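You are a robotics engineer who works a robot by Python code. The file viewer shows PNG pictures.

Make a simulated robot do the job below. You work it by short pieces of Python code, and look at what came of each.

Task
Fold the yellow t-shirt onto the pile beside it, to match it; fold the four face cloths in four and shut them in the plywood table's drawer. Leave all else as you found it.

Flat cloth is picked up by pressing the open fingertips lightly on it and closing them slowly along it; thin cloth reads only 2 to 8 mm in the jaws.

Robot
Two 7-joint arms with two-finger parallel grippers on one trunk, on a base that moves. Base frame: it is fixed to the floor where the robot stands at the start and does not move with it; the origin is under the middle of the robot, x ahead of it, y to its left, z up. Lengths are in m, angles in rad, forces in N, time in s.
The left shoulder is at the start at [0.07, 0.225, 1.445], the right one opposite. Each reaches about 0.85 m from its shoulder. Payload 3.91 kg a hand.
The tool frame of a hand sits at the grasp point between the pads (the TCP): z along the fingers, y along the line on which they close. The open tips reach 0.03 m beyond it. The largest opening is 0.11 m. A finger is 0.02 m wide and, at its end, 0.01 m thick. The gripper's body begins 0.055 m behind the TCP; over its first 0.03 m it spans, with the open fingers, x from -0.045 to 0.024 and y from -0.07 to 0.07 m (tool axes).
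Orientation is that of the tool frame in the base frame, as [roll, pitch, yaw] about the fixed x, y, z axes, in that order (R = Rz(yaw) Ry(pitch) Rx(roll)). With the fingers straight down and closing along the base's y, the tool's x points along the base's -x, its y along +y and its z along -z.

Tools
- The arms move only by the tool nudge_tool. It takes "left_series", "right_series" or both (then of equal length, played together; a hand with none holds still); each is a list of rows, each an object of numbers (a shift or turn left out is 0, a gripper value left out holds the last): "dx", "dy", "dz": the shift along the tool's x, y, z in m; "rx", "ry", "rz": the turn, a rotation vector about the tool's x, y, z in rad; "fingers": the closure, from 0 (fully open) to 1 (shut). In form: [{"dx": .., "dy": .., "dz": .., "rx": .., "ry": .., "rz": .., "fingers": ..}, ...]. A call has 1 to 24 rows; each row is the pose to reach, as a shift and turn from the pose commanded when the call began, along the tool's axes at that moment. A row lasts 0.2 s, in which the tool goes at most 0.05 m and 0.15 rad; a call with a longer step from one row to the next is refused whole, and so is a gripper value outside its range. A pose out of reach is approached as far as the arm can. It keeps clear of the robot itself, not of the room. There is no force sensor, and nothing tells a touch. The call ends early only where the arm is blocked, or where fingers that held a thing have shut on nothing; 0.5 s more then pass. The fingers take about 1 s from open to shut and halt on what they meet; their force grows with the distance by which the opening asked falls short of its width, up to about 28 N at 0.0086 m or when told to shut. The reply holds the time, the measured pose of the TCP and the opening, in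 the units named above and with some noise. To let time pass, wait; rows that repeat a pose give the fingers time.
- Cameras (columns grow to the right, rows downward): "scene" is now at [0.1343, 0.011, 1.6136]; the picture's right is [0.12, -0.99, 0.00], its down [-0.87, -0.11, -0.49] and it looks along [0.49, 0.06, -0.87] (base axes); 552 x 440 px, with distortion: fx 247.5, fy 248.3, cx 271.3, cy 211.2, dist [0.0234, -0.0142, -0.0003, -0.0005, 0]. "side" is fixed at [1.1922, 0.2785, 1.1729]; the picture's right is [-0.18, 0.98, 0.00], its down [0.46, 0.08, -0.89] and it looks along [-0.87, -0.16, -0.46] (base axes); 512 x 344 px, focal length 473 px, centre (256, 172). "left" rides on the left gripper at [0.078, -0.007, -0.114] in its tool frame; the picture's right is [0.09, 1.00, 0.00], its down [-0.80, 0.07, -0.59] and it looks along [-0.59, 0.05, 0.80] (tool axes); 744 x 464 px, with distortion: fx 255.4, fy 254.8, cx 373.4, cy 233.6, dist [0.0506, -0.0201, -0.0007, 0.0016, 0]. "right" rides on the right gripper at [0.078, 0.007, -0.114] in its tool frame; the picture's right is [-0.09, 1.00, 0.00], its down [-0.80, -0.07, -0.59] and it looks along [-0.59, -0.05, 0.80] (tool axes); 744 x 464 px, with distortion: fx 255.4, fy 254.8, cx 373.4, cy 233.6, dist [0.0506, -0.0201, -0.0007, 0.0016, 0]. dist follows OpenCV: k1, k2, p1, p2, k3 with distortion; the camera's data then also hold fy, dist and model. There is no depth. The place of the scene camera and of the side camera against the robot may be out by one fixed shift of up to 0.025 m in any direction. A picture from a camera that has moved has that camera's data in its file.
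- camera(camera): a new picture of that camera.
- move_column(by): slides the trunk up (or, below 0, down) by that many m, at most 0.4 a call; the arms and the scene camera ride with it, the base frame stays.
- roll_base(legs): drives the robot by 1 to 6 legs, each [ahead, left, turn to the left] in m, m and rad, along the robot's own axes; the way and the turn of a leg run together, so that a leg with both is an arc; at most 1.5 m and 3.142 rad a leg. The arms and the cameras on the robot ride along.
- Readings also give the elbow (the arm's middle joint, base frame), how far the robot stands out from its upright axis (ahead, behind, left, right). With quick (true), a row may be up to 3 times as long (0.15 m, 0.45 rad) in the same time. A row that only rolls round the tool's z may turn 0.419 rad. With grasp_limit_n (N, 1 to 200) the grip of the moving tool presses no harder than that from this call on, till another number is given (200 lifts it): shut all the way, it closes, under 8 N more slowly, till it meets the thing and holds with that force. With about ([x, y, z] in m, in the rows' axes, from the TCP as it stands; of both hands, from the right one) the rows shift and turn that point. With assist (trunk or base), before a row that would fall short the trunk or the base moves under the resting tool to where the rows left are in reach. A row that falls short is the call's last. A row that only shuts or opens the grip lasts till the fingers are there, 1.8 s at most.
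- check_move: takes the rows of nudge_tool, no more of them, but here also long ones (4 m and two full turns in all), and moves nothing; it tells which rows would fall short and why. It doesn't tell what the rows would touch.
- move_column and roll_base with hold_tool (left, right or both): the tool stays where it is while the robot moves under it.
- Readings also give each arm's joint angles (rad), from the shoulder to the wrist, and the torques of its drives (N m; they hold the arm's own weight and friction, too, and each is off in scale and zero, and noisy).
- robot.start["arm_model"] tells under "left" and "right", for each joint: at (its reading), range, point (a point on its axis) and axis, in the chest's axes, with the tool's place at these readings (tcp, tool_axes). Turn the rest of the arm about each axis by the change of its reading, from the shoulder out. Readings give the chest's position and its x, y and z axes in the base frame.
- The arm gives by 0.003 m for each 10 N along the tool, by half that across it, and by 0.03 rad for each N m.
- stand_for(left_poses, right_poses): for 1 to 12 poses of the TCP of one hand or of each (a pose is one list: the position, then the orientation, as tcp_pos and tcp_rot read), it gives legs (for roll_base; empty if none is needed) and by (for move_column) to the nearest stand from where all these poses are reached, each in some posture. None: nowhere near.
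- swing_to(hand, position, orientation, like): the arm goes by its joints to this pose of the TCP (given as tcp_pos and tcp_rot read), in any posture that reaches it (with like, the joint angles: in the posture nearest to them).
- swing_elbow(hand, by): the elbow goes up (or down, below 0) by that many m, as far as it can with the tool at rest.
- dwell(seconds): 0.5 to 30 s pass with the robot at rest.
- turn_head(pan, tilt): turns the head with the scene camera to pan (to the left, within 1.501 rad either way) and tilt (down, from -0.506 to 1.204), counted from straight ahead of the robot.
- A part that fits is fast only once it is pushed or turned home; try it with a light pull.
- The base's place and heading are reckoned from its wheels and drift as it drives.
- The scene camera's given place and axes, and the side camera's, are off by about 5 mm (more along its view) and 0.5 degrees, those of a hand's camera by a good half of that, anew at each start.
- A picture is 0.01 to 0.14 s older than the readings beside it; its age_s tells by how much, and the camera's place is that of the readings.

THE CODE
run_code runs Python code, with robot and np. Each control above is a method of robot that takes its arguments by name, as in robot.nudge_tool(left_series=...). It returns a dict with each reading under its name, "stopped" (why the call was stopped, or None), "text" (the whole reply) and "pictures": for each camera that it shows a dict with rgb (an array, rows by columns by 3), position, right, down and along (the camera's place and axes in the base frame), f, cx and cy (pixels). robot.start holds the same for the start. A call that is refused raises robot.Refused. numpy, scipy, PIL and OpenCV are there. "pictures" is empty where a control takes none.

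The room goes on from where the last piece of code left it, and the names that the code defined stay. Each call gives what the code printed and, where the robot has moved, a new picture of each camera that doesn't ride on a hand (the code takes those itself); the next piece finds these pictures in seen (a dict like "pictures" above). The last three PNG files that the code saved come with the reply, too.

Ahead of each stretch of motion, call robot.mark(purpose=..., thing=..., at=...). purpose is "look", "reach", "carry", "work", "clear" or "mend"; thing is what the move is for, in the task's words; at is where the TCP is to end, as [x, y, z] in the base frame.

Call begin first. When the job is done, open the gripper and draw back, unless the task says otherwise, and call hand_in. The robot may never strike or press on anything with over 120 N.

Request:
begin()

```text
The code runs in /workdir/runs/start0.
t: 0.0
left_tcp_pos: [0.4355, 0.3088, 0.9569]
left_tcp_rot: [3.142, -0.002, -3.142]
left_gripper_width: 0.11
left_joint angles: [-0.026, -0.012, 0.244, 1.667, -0.073, -1.635, -0.171]
left_joint torques: [8.27, 1.39, 0.18, 7.44, -0.11, 0.12, -0.09]
left_elbow: [0.081, 0.226, 1.145]
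right_tcp_pos: [0.4423, -0.0357, 0.9792]
right_tcp_rot: [3.142, 0.0, 3.142]
right_gripper_width: 0.11
right_joint angles: [0.106, -0.045, -0.496, 1.569, 0.098, -1.682, 0.401]
right_joint torques: [9.8, -4.84, -0.08, 8.19, -0.15, -0.02, 0.1]
right_elbow: [0.12, -0.202, 1.149]
trunk travel left (down, up): [-0.94, 0.0]
robot x, y, heading: [0.0011, 0.0027, -0.003]
stands out: [0.49, 0.26, 0.38, 0.28]
chest position: [0.0043, 0.0012, 1.4448]
chest axes: [[1.0, 0.0, -0.003], [0.0, 1.0, -0.0008], [0.003, 0.0008, 1.0]]
head pan, tilt: [0.12, 1.056]
at 0 s; pictures: scene, side
```

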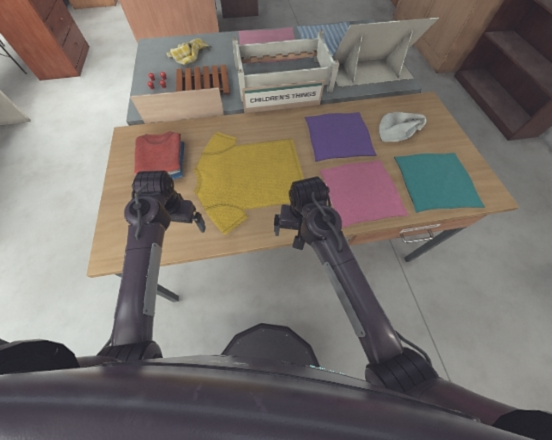

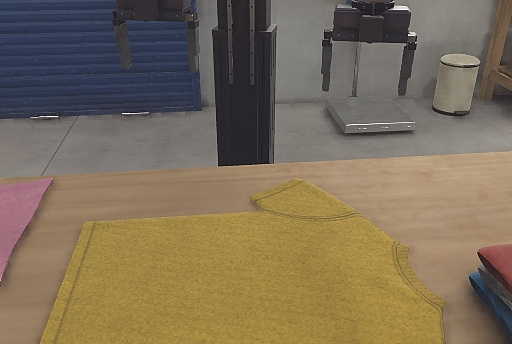

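```python
from PIL import Image
import cv2, json
print(robot.start.keys())
print(robot.start['arm_model'])
P={}
for c in ['scene','side','left','right']:
    r=robot.camera(camera=c)
    P[c]=r['pictures'][c]
    print(c,{k:v for k,v in P[c].items() if k!='rgb'})
def save(p,name,scale=2,box=None):
    a=p['rgb'] if isinstance(p,dict) else p
    im=Image.fromarray(np.asarray(a).astype(np.uint8))
    if box: im=im.crop(box)
    im=im.resize((int(im.width*scale),int(im.height*scale)),Image.LANCZOS)
    im.save(name)
save(P['scene'],'scene.png',3.5,(70,0,540,300))
save(P['left'],'left.png',2)
save(P['right'],'right.png',2)
```

```text
dict_keys(['stopped', 'text', 't', 'left_tcp_pos', 'left_tcp_rot', 'left_gripper_width', 'left_joint angles', 'left_joint torques', 'left_elbow', 'right_tcp_pos', 'right_tcp_rot', 'right_gripper_width', 'right_joint angles', 'right_joint torques', 'right_elbow', 'trunk travel left (down, up)', 'robot x, y, heading', 'stands out', 'chest position', 'chest axes', 'head pan, tilt', 'pictures', 'arm_model'])
{'left': {'at': [-0.02688, -0.01169, 0.24347, 1.66644, -0.07313, -1.6359, -0.17069], 'range': [[-1.15192, 2.96706], [-0.40143, 2.56563], [-2.56563, 2.56563], [0.03491, 2.51327], [-1.46608, 1.46608], [-2.00713, 2.00713], [-3.00197, 3.00197]], 'point': [[0.0657, 0.1538, 0.0005], [0.0657, 0.2238, 0.0006], [0.0636, 0.2228, -0.0894], [0.078, 0.2254, -0.2998], [0.3552, 0.2943, -0.2999], [0.4289, 0.307, -0.2947], [0.4292, 0.3071, -0.3497]], 'axis': [[0.0, -1.0, -0.0008], [0.9997, 0.0, -0.0239], [0.0239, 0.0109, 0.9997], [0.2413, -0.9704, 0.0048], [-0.0689, -0.0122, 0.9976], [0.17, -0.9854, -0.0003], [-0.0047, -0.0011, 1.0]], 'slides': [False, False, False, False, False, False, False], 'tcp': [0.4298, 0.3072, -0.4847], 'tool_axes': [[-1.0, -0.0002, -0.0047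], [-0.0002, 1.0, 0.0011], [0.0047, 0.0011, -1.0]]}, 'right': {'at': [0.10734, -0.04485, -0.49585, 1.56957, 0.09704, -1.68337, 0.40125], 'range': [[-1.15192, 2.96706], [-0.40143, 2.56563], [-2.56563, 2.56563], [0.03491, 2.51327], [-1.46608, 1.46608], [-2.00713, 2.00713], [-3.00197, 3.00197]], 'point': [[0.0657, -0.1562, 0.0003], [0.0657, -0.2262, 0.0002], [0.0756, -0.2221, -0.0892], [0.1161, -0.203, -0.2953], [0.3668, -0.0666, -0.2817], [0.4354, -0.0375, -0.2729], [0.4357, -0.0374, -0.3279]], 'axis': [[0.0, -1.0, -0.0008], [-0.9939, 0.0001, -0.11], [0.1099, 0.0457, -0.9929], [0.4773, -0.8787, 0.0124], [0.1089, 0.0451, -0.993], [0.3905, -0.9206, 0.001], [0.0056, 0.0013, -1.0]], 'slides': [False, False, False, False, False, False, False], 'tcp': [0.4365, -0.0373, -0.4629], 'tool_axes': [[-1.0, 0.0, -0.0056], [0.0, 1.0, 0.0013], [0.0056, 0.0013, -1.0]]}}
scene {'position': array([0.1343, 0.011 , 1.6136]), 'right': array([ 1.205e-01, -9.927e-01,  5.000e-04]), 'down': array([-0.8651, -0.1053, -0.4904]), 'along': array([ 0.4869,  0.0587, -0.8715]), 'f': 247.5, 'cx': 271.3, 'cy': 211.2, 'fy': 248.3, 'dist': array([ 0.0234, -0.0142, -0.0003, -0.0005,  0.    ]), 'model': 'radial', 'age_s': 0.128}
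side {'position': array([1.1922, 0.2785, 1.1729]), 'right': array([-0.18  ,  0.9837,  0.    ]), 'down': array([ 0.4572,  0.0837, -0.8854]), 'along': array([-0.8709, -0.1594, -0.4648]), 'f': 472.6, 'cx': 256.0, 'cy': 172.0, 'age_s': 0.107}
left {'position': array([0.3577, 0.3019, 1.0702]), 'right': array([-8.730e-02,  9.962e-01, -2.000e-04]), 'down': array([0.8018, 0.0703, 0.5934]), 'along': array([ 0.5911,  0.0516, -0.8049]), 'f': 255.4, 'cx': 373.4, 'cy': 233.6, 'fy': 254.8, 'dist': array([ 0.0506, -0.0201, -0.0007,  0.0016,  0.    ]), 'model': 'radial', 'age_s': 0.109}
right {'position': array([ 0.3636, -0.0287,  1.0926]), 'right': array([ 8.92e-02,  9.96e-01, -4.00e-04]), 'down': array([ 0.8012, -0.0716,  0.5942]), 'along': array([ 0.5917, -0.0533, -0.8044]), 'f': 255.4, 'cx': 373.4, 'cy': 233.6, 'fy': 254.8, 'dist': array([ 0.0506, -0.0201, -0.0007,  0.0016,  0.    ]), 'model': 'radial', 'age_s': 0.11}
at 0 s; pictures: scene.png, left.png, right.png
```

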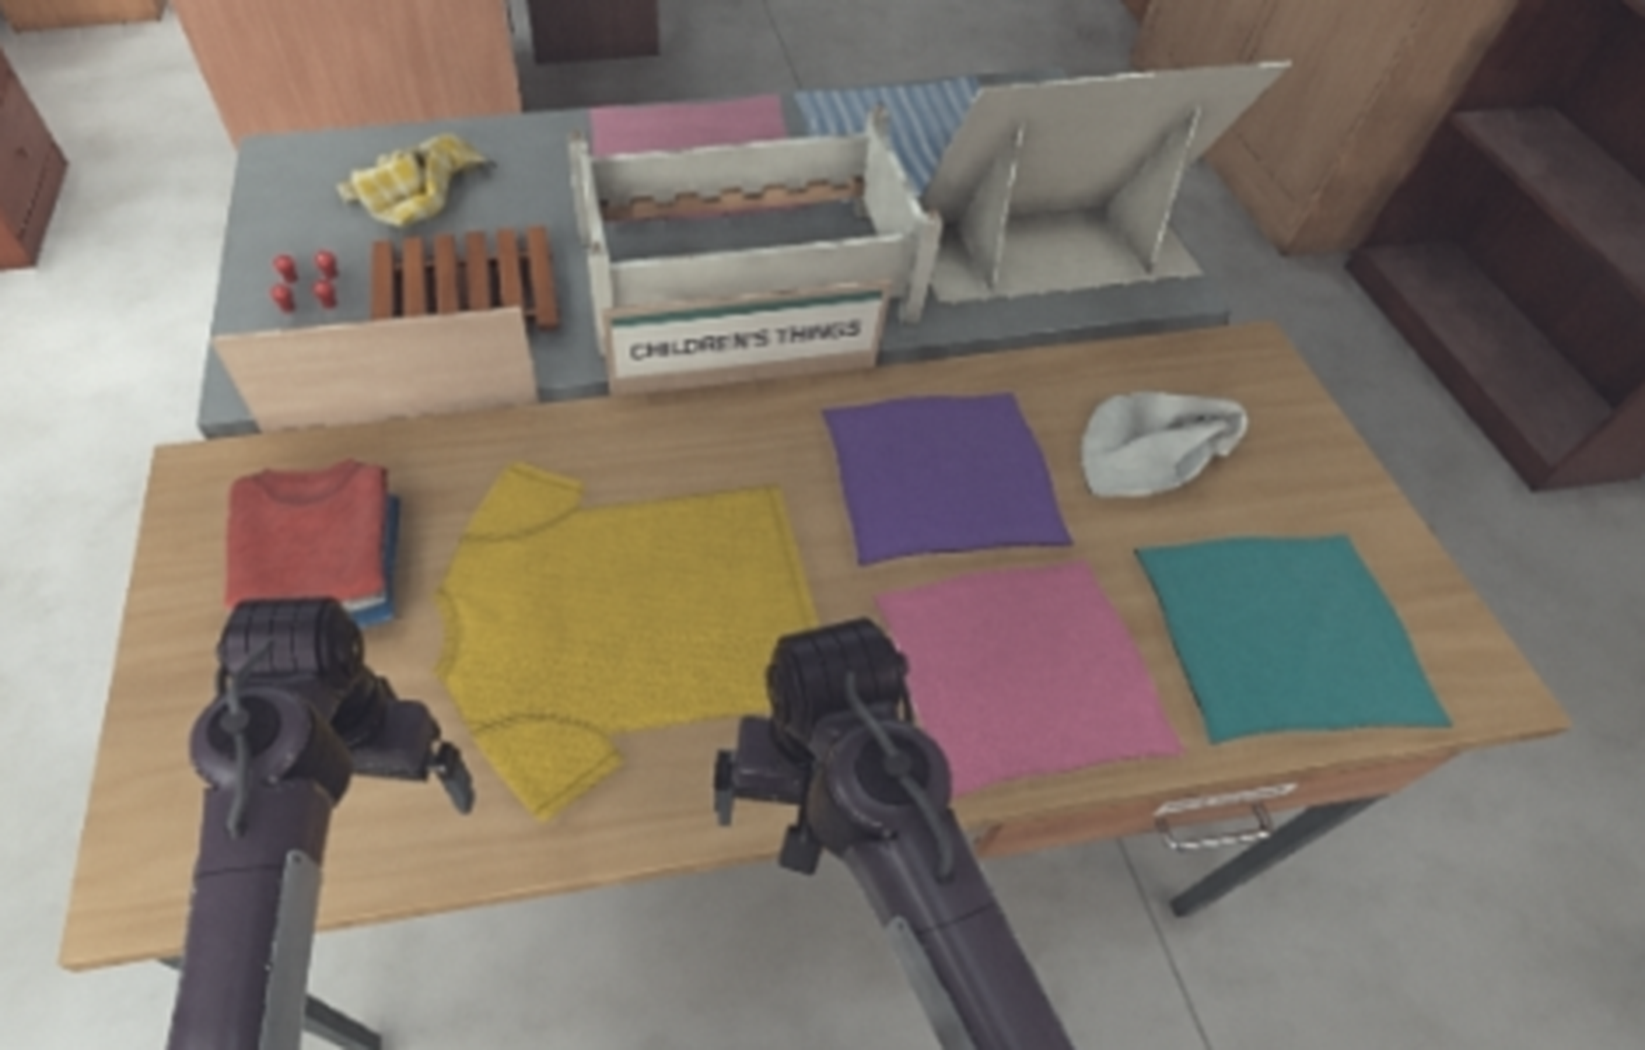

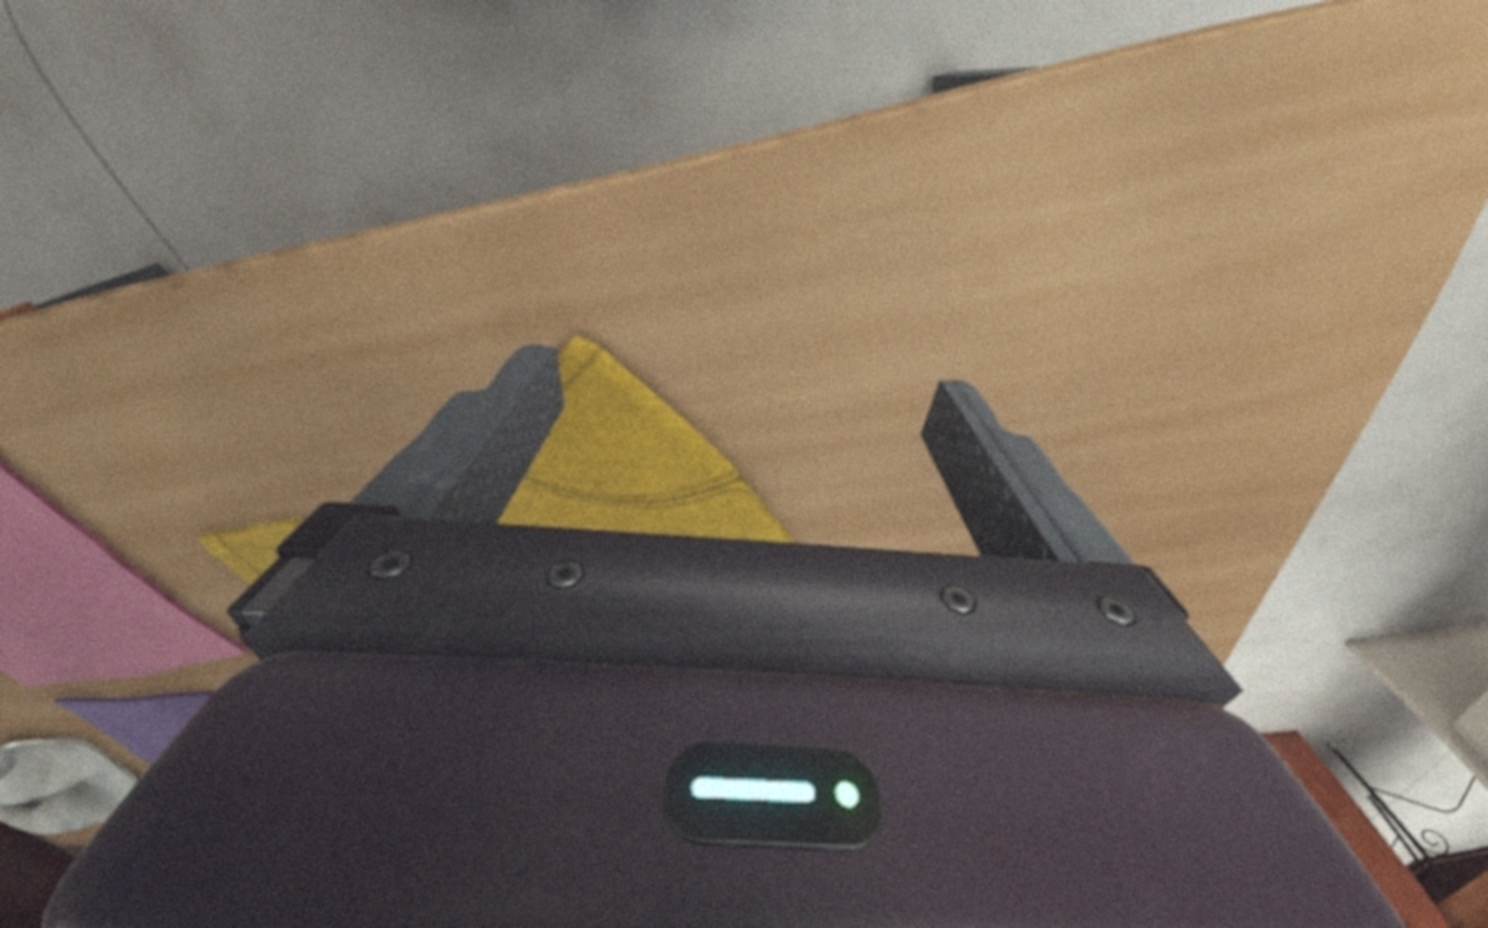

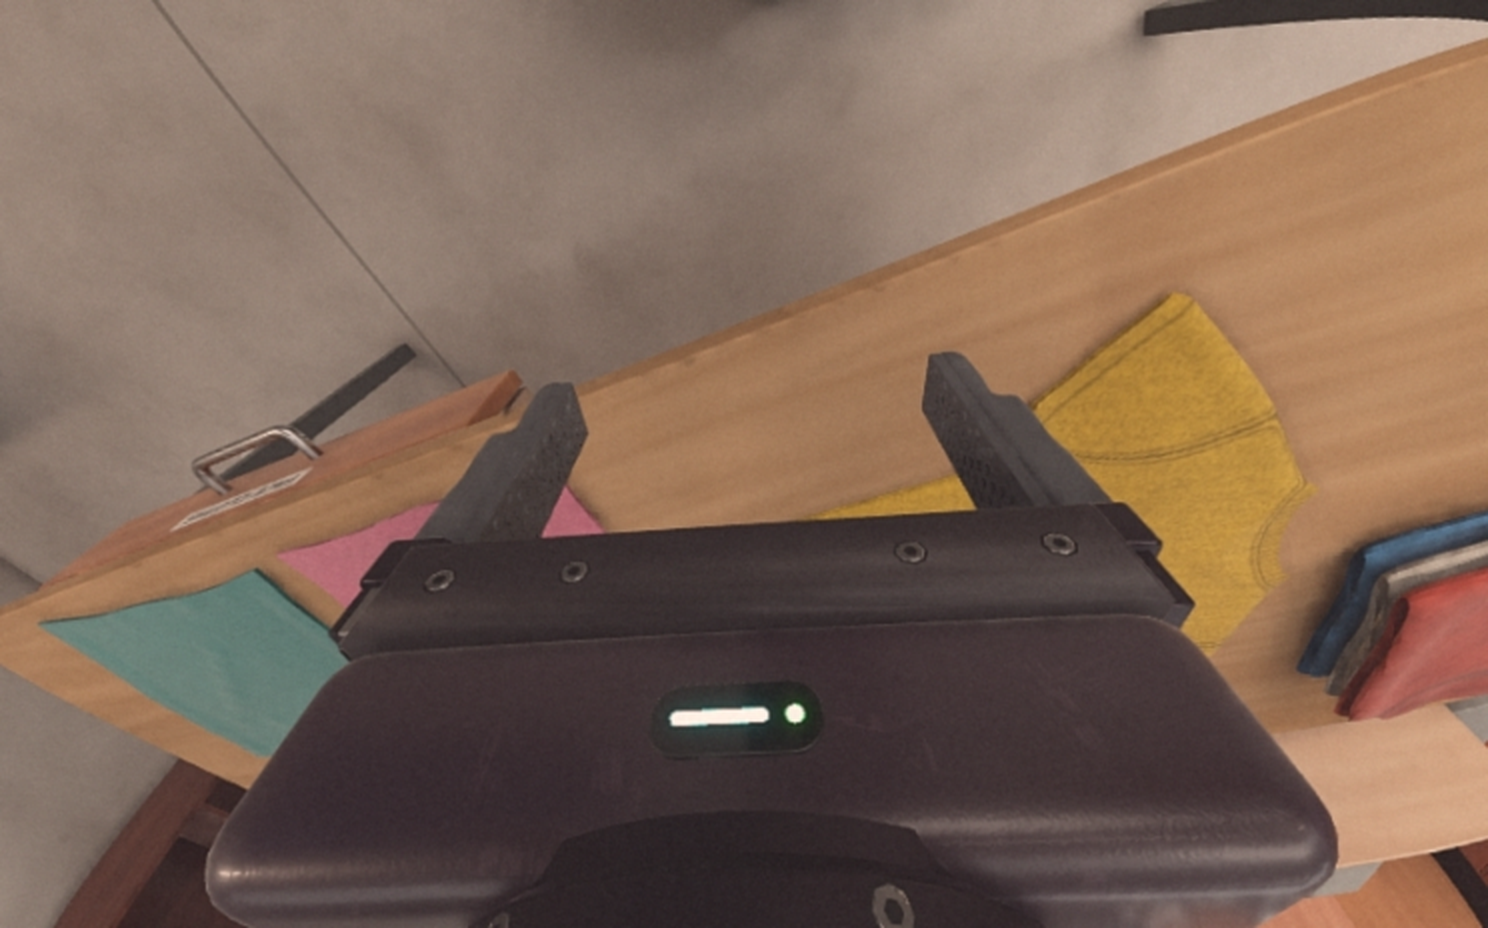

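```python
from scipy.spatial.transform import Rotation as Rot
def Kd(p):
    K=np.array([[p['f'],0,p['cx']],[0,p.get('fy',p['f']),p['cy']],[0,0,1.]])
    d=np.array(p.get('dist',np.zeros(5)),float)
    return K,d
def Rc(p): return np.array([p['right'],p['down'],p['along']],float)
def ray(p,uv):
    K,d=Kd(p)
    n=cv2.undistortPointsIter(np.array(uv,float).reshape(-1,1,2),K,d,None,None,(3,50,1e-9)).reshape(-1,2)
    v=np.c_[n,np.ones(len(n))]@Rc(p)
    return v/np.linalg.norm(v,axis=1,keepdims=True)
def onz(p,uv,z):
    v=ray(p,uv); o=np.array(p['position'])
    t=(z-o[2])/v[:,2]
    r=o+v*t[:,None]
    return r[0] if np.ndim(uv)==1 else r
def proj(p,X):
    X=np.array(X,float); one=X.ndim==1
    c=(X.reshape(-1,3)-p['position'])@Rc(p).T
    K,d=Kd(p)
    x=c[:,0]/c[:,2]; y=c[:,1]/c[:,2]; r2=x*x+y*y
    k=1+d[0]*r2+d[1]*r2**2+d[4]*r2**3
    xd=x*k+2*d[2]*x*y+d[3]*(r2+2*x*x); yd=y*k+d[2]*(r2+2*y*y)+2*d[3]*x*y
    uv=np.c_[K[0,0]*xd+K[0,2],K[1,1]*yd+K[1,2]]
    uv[(c[:,2]<=0)|(r2>3.6)]=-1e4
    return uv[0] if one else uv
def tri(obs):
    A=np.zeros((3,3));b=np.zeros(3)
    for p,uv in obs:
        v=ray(p,uv)[0];M=np.eye(3)-np.outer(v,v);A+=M;b+=M@p['position']
    X=np.linalg.solve(A,b)
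    return X,[np.round(proj(p,X)-uv,1) for p,uv in obs]
from PIL import ImageDraw
def ortho(p,z,xr,yr,res=0.001,name=None,grid=0.05,pts=None):
    xs=np.arange(xr[1],xr[0],-res); ys=np.arange(yr[1],yr[0],-res)
    Y,X=np.meshgrid(ys,xs)
    uv=proj(p,np.c_[X.ravel(),Y.ravel(),np.full(X.size,z)]).astype(np.float32)
    im=cv2.remap(np.asarray(p['rgb']).astype(np.uint8),uv[:,0].reshape(X.shape),uv[:,1].reshape(X.shape),cv2.INTER_CUBIC)
    raw=im.copy()
    if name:
        I=Image.fromarray(im);D=ImageDraw.Draw(I,'RGBA')
        if grid:
            for x in np.arange(np.ceil(xr[0]/grid)*grid,xr[1],grid):
                v=(xr[1]-x)/res;D.line([(0,v),(I.width,v)],fill=(255,255,255,60));D.text((2,v),'%.2f'%x,fill=(0,0,0,255))
            for y in np.arange(np.ceil(yr[0]/grid)*grid,yr[1],grid):
                u=(yr[1]-y)/res;D.line([(u,0),(u,I.height)],fill=(255,255,255,60));D.text((u+2,2),'%.2f'%y,fill=(0,0,0,255))
        if pts is not None:
            for q in pts:
                u=(yr[1]-q[1])/res;v=(xr[1]-q[0])/res;D.ellipse([u-3,v-3,u+3,v+3],outline=(255,0,0,255))
        I.save(name)
    return raw
np.set_printoptions(precision=4,suppress=True)
sc=lambda u,v:(u/3.5+70-0.36,v/3.5-0.36)
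h=lambda u,v:(u/2-0.25,v/2-0.25)
print('sleeve tip L/R',tri([(P['left'],h(578,334)),(P['right'],h(1180,291))]))
print('sleeve tip all',tri([(P['left'],h(578,334)),(P['right'],h(1180,291)),(P['side'],(300,178.5)),(P['scene'],sc(543,822))]))
print('sleeve tip side,scene',tri([(P['side'],(300,178.5)),(P['scene'],sc(543,822))]))
print('hem corner',tri([(P['left'],h(198,538)),(P['side'],(84,222))]))
print('pink corner',tri([(P['right'],h(566,487)),(P['side'],(53,178))]))
print('pink corner2',tri([(P['right'],h(277,555)),(P['scene'],sc(1186,750))]))
print('teal corner',tri([(P['right'],h(40,625)),(P['scene'],sc(1452,725))]))
print('collar',tri([(P['right'],h(1315,490)),(P['side'],(409,246))]))
save(P['side'],'side.png',3)
```

```text
sleeve tip L/R (array([0.4832, 0.2135, 0.7831]), [array([0.1, 2. ]), array([ 0.2, -2. ])])
sleeve tip all (array([0.4811, 0.2191, 0.786 ]), [array([4.1, 1.6]), array([ 7.8, -3.6]), array([-3.4,  0.8]), array([ 1.2, -0.2])])
sleeve tip side,scene (array([0.4794, 0.2237, 0.7869]), [array([-0.5,  0.1]), array([-0.2, -0. ])])
hem corner (array([ 0.665 , -0.0775,  0.7866]), [array([ 2.9, -0.8]), array([-1.5, -1.6])])
pink corner (array([ 0.5796, -0.1761,  0.804 ]), [array([ 1.8, -1.2]), array([-1.8, -0.9])])
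pink corner2 (array([ 0.6506, -0.4548,  0.7804]), [array([0.2, 0.3]), array([0. , 0.2])])
teal corner (array([ 0.7222, -0.7521,  0.778 ]), [array([-0.5, -0.7]), array([-0.1, -0.4])])
collar (array([0.6506, 0.3822, 0.7852]), [array([7.7, 0.5]), array([-4.6,  3.6])])
at 0 s; pictures: side.png
```

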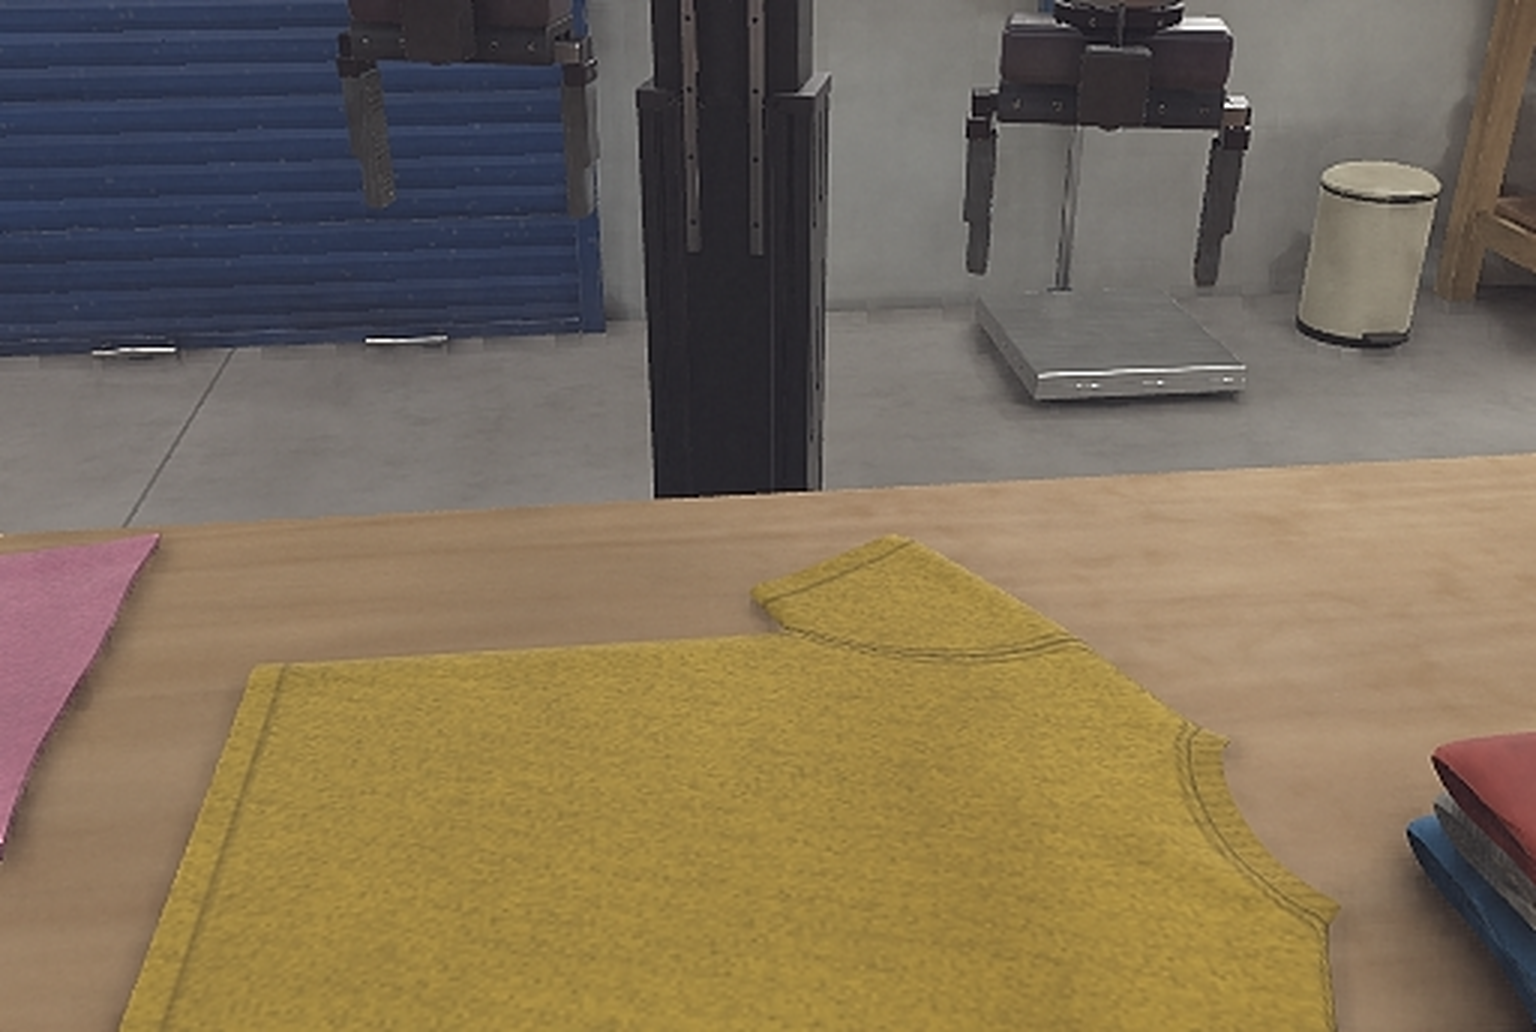

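```python
ZT=0.78
ortho(P['scene'],ZT,(0.2,1.4),(-1.1,0.85),0.0012,'o_scene.png',0.1)
ortho(P['side'],ZT,(0.3,1.1),(-0.3,0.7),0.001,'o_side.png',0.05)
ortho(P['right'],ZT,(0.2,1.4),(-1.1,0.85),0.0012,'o_right.png',0.1)
```

```text
at 0 s; pictures: o_scene.png, o_side.png, o_right.png
```

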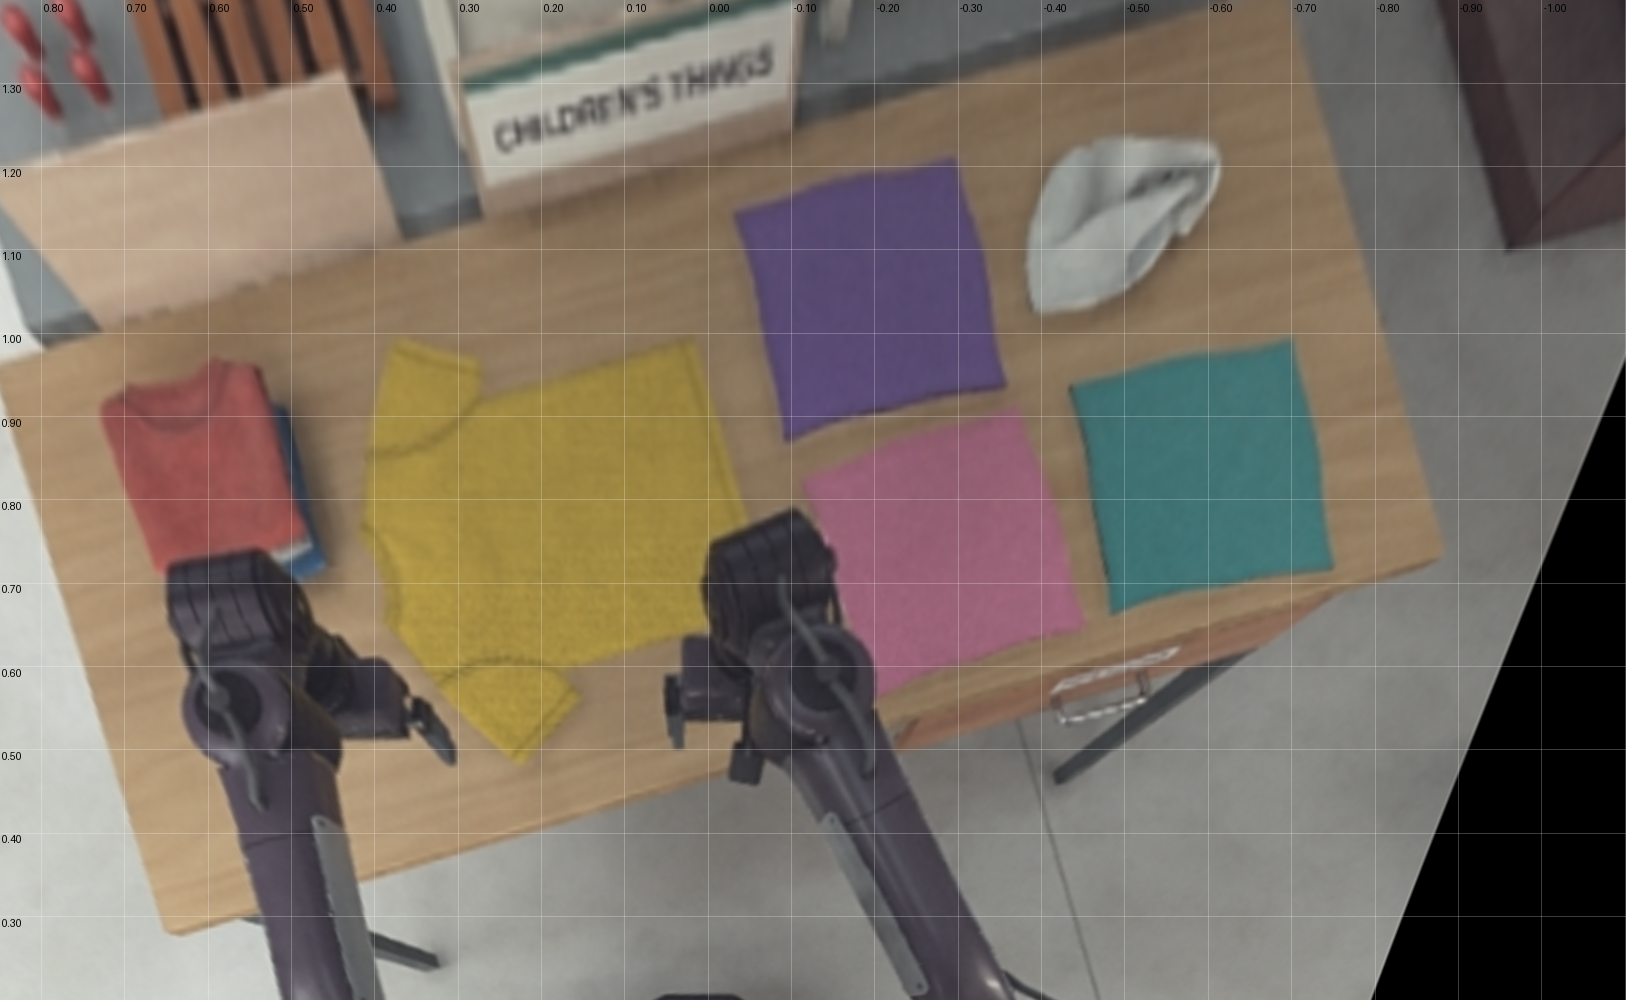

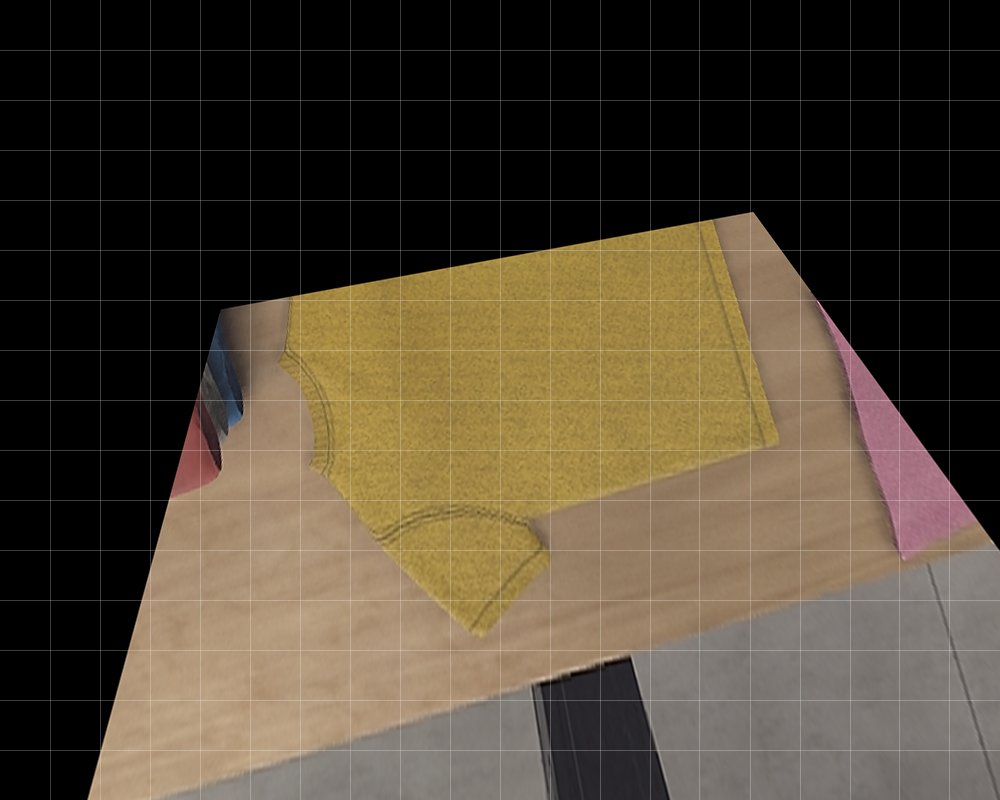

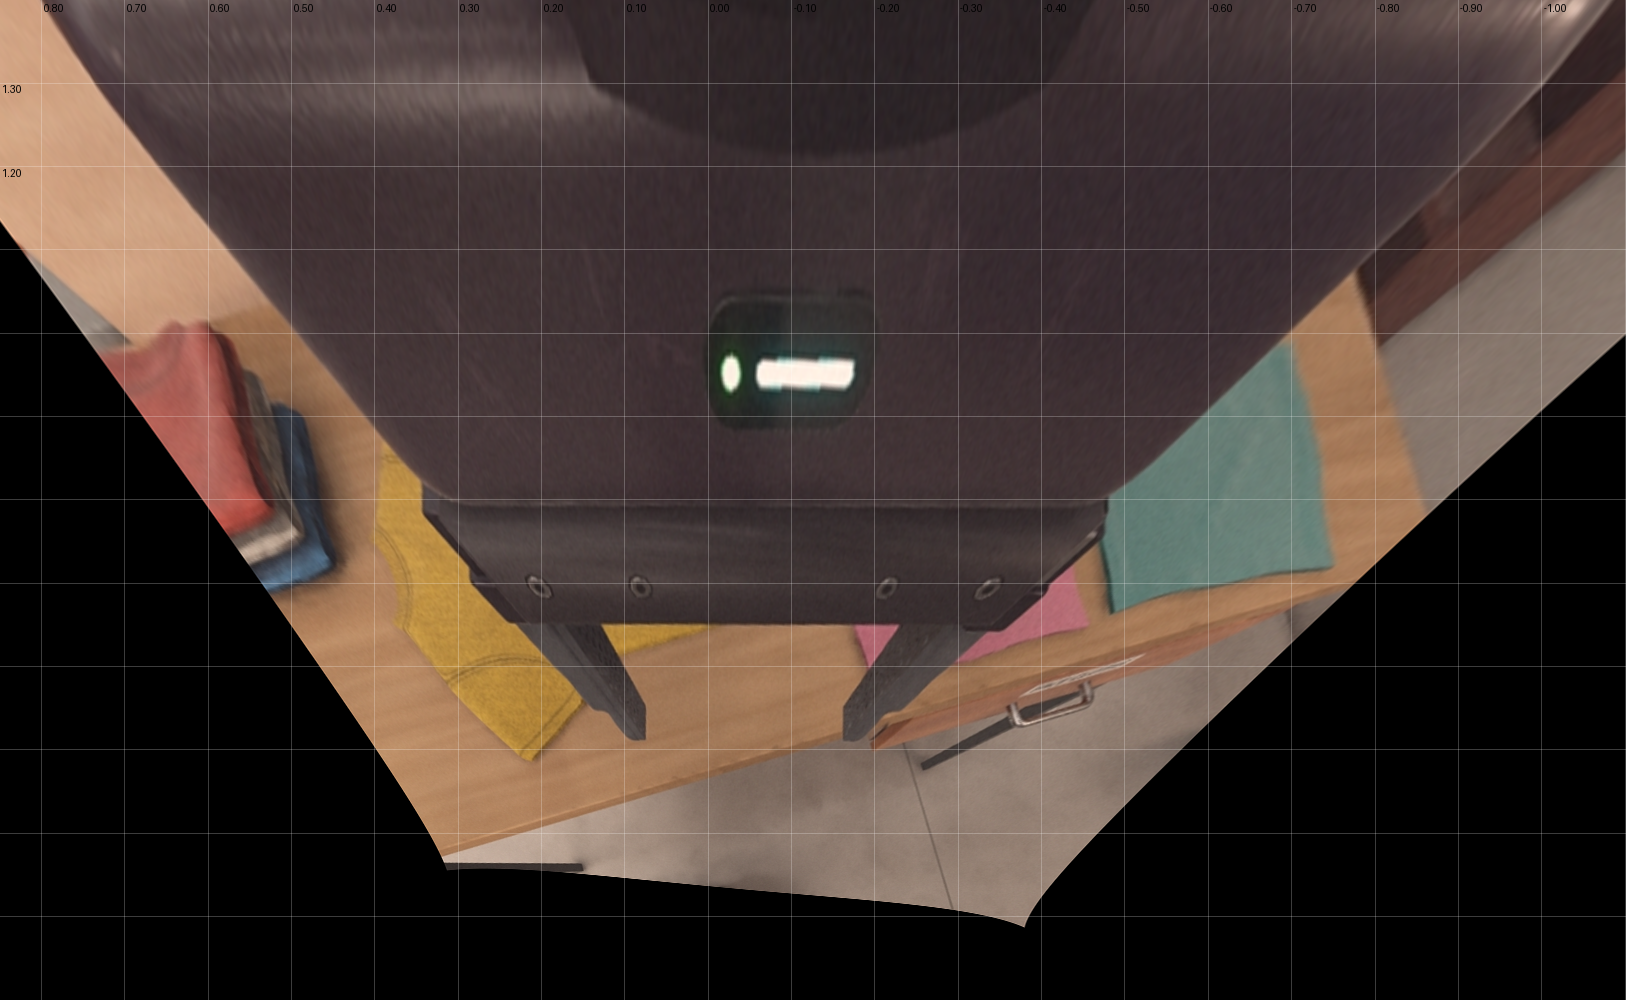

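```python
def shot(c,n=1):
    acc=None;pos=[]
    for i in range(n):
        r=robot.camera(camera=c);p=r['pictures'][c]
        a=np.asarray(p['rgb']).astype(float)
        acc=a if acc is None else acc+a
    p=dict(p);p['rgb']=(acc/n).round().astype(np.uint8)
    global LAST; LAST=r
    return p
for c in ['scene','side','left','right']: P[c]=shot(c,4)
print(LAST['text'])
save(P['right'],'a.png',6,(620,230,744,380))
save(P['right'],'b.png',6,(20,165,290,320))
save(P['scene'],'c.png',8,(350,95,460,260))
```

```text
taken
at 0 s; pictures: a.png, b.png, c.png
```

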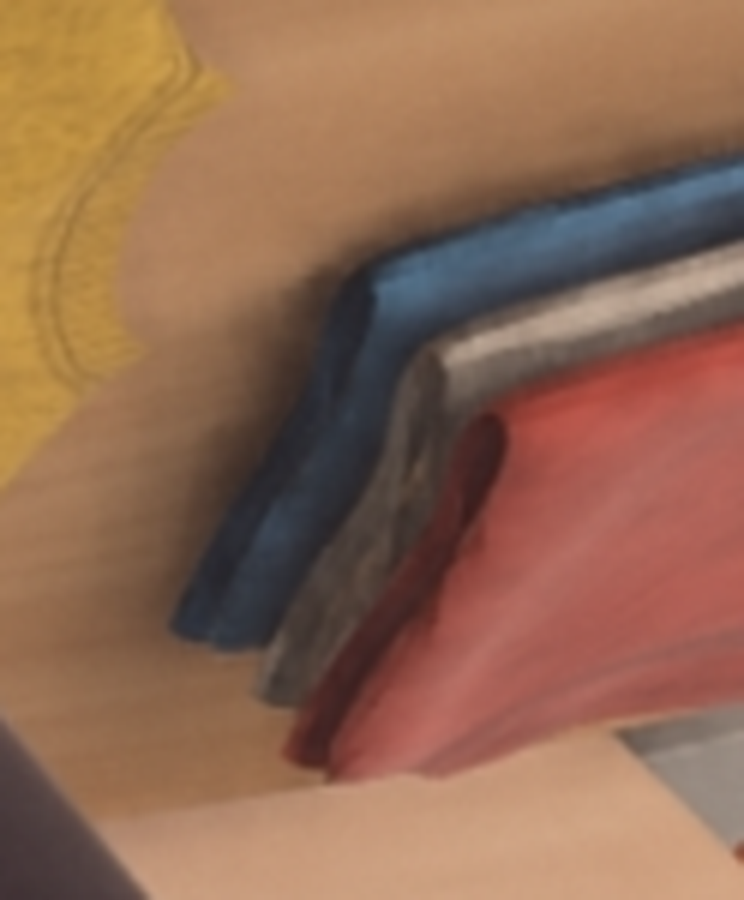

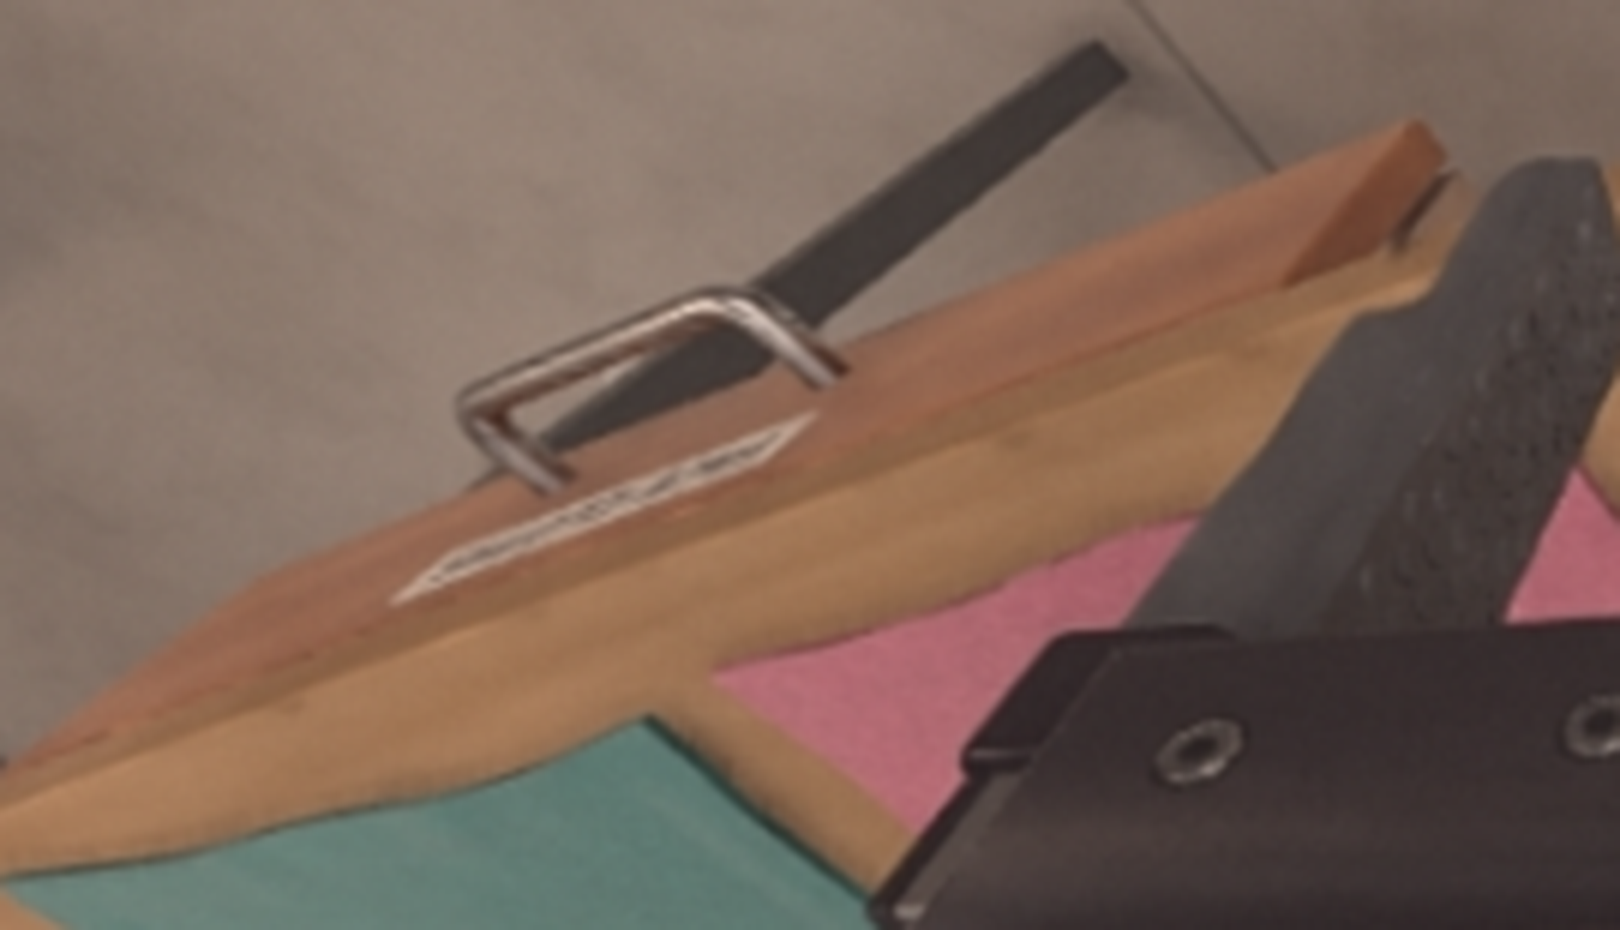

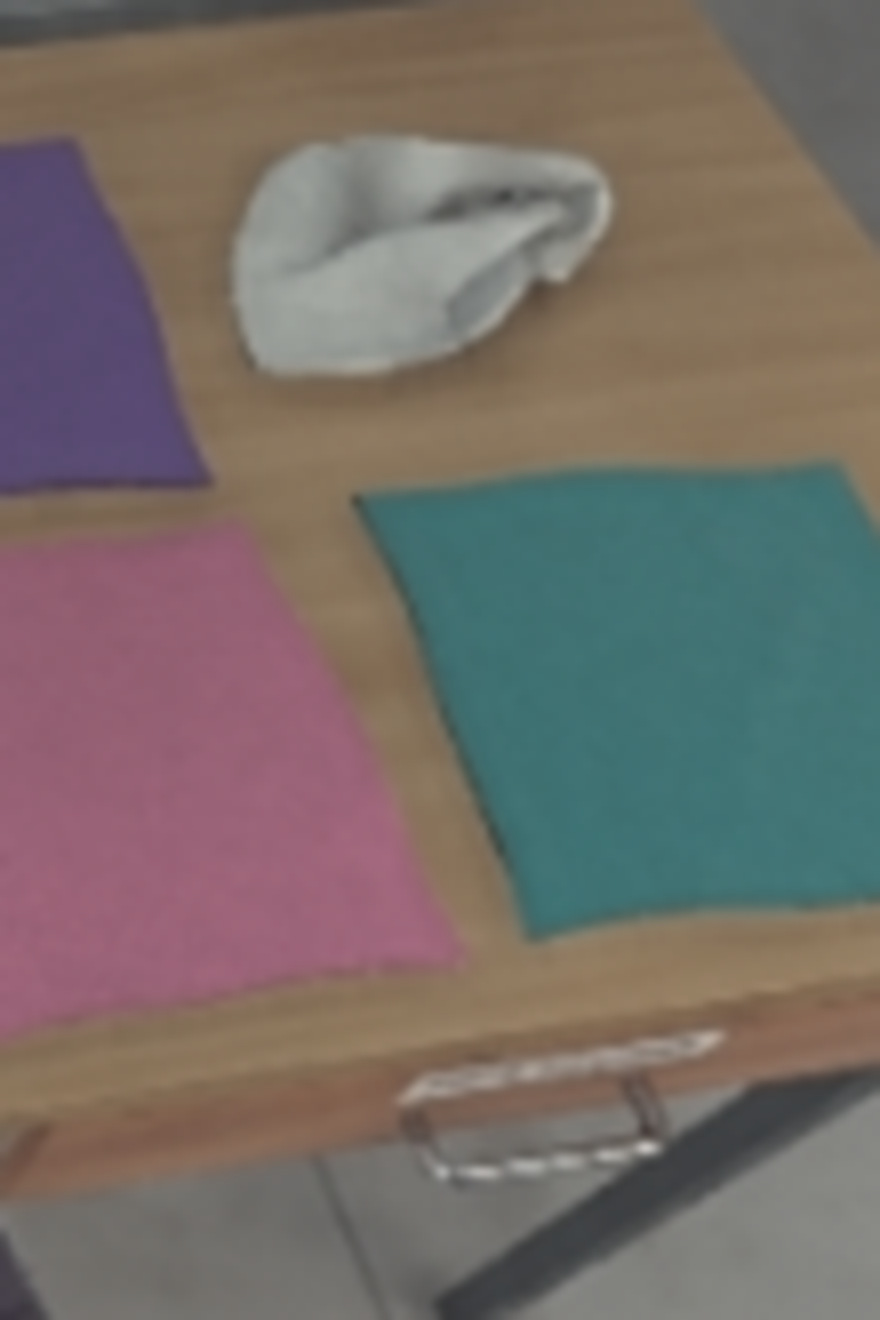

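```python
# table edge angle from several cameras
e_sc=onz(P['scene'],np.array([sc(62,965),sc(1570,727)]),ZT); print(e_sc, np.degrees(np.arctan2(e_sc[1,0]-e_sc[0,0],e_sc[0,1]-e_sc[1,1])))
e_si=onz(P['side'],np.array([(200/3,523/3),(1530/3,454/3)]),ZT); print(e_si, np.degrees(np.arctan2(e_si[0,0]-e_si[1,0],e_si[1,1]-e_si[0,1])))
e_l=onz(P['left'],np.array([h(100,293),h(1330,5)]),ZT); print(e_l, np.degrees(np.arctan2(e_l[0,0]-e_l[1,0],e_l[1,1]-e_l[0,1])))
TH=np.radians(16.0)
def T2B(q,th=None):
    th=TH if th is None else th
    q=np.array(q,float);c,s=np.cos(th),np.sin(th)
    r=q.copy();r[...,0]=c*q[...,0]-s*q[...,1];r[...,1]=s*q[...,0]+c*q[...,1];return r
def B2T(q): return T2B(q,-TH)
def orthoT(p,z,xr,yr,res=0.001,name=None,grid=0.05,pts=None):
    q=dict(p)
    for k in ['position','right','down','along']: q[k]=B2T(p[k])
    return ortho(q,z,xr,yr,res,name,grid,pts)
orthoT(P['scene'],ZT,(0.38,1.25),(-1.1,0.6),0.001,'o_scene.png',0.05)
print('red corner near right',tri([(P['right'],(620+500/6,230+415/6)),(P['side'],(1433/3,752/3)),(P['scene'],sc(383,597))]))
print('blue corner near right',tri([(P['right'],(620+372/6,230+275/6)),(P['side'],(1408/3,828/3)),(P['scene'],sc(393,615))]))
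print('red far right',tri([(P['right'],(620+330/6,230+778/6)),(P['scene'],sc(386,467))]))
# finger tips in side
for hand in ['left','right']:
    t=np.array(LAST[hand+'_tcp_pos']) if hand+'_tcp_pos' in LAST else np.array(robot.start[hand+'_tcp_pos'])
    print(hand,t,proj(P['side'],[t+[0,-0.06,-0.03],t+[0,0.06,-0.03]])*3)
print(LAST.keys())
```

```text
[[ 0.2819  0.648   0.78  ]
 [ 0.732  -0.8793  0.78  ]] 16.41843932161749
[[ 0.5252 -0.1847  0.78  ]
 [ 0.2815  0.6157  0.78  ]] 16.934237391851482
[[ 0.4828 -0.0471  0.78  ]
 [ 0.3108  0.5408  0.78  ]] 16.302339695997066
red corner near right (array([0.7163, 0.4461, 0.8346]), [array([10.7, -1.8]), array([-4.4,  4.6]), array([ 1.1, -1.2])])
blue corner near right (array([0.7136, 0.4468, 0.7954]), [array([9. , 1.2]), array([-2.9,  4.3]), array([1. , 0.2])])
red far right (array([0.9188, 0.512 , 0.8245]), [array([ 0.2, -0.3]), array([ 0.1, -0.1])])
left [0.4355 0.3088 0.9569] [[ 962.9537  277.9509]
 [1188.384   290.7145]]
right [ 0.4423 -0.0357  0.9792] [[363.3092 210.2739]
 [563.4412 220.7962]]
dict_keys(['stopped', 'text', 'taken', 'pictures'])
at 0 s; pictures: o_scene.png
```

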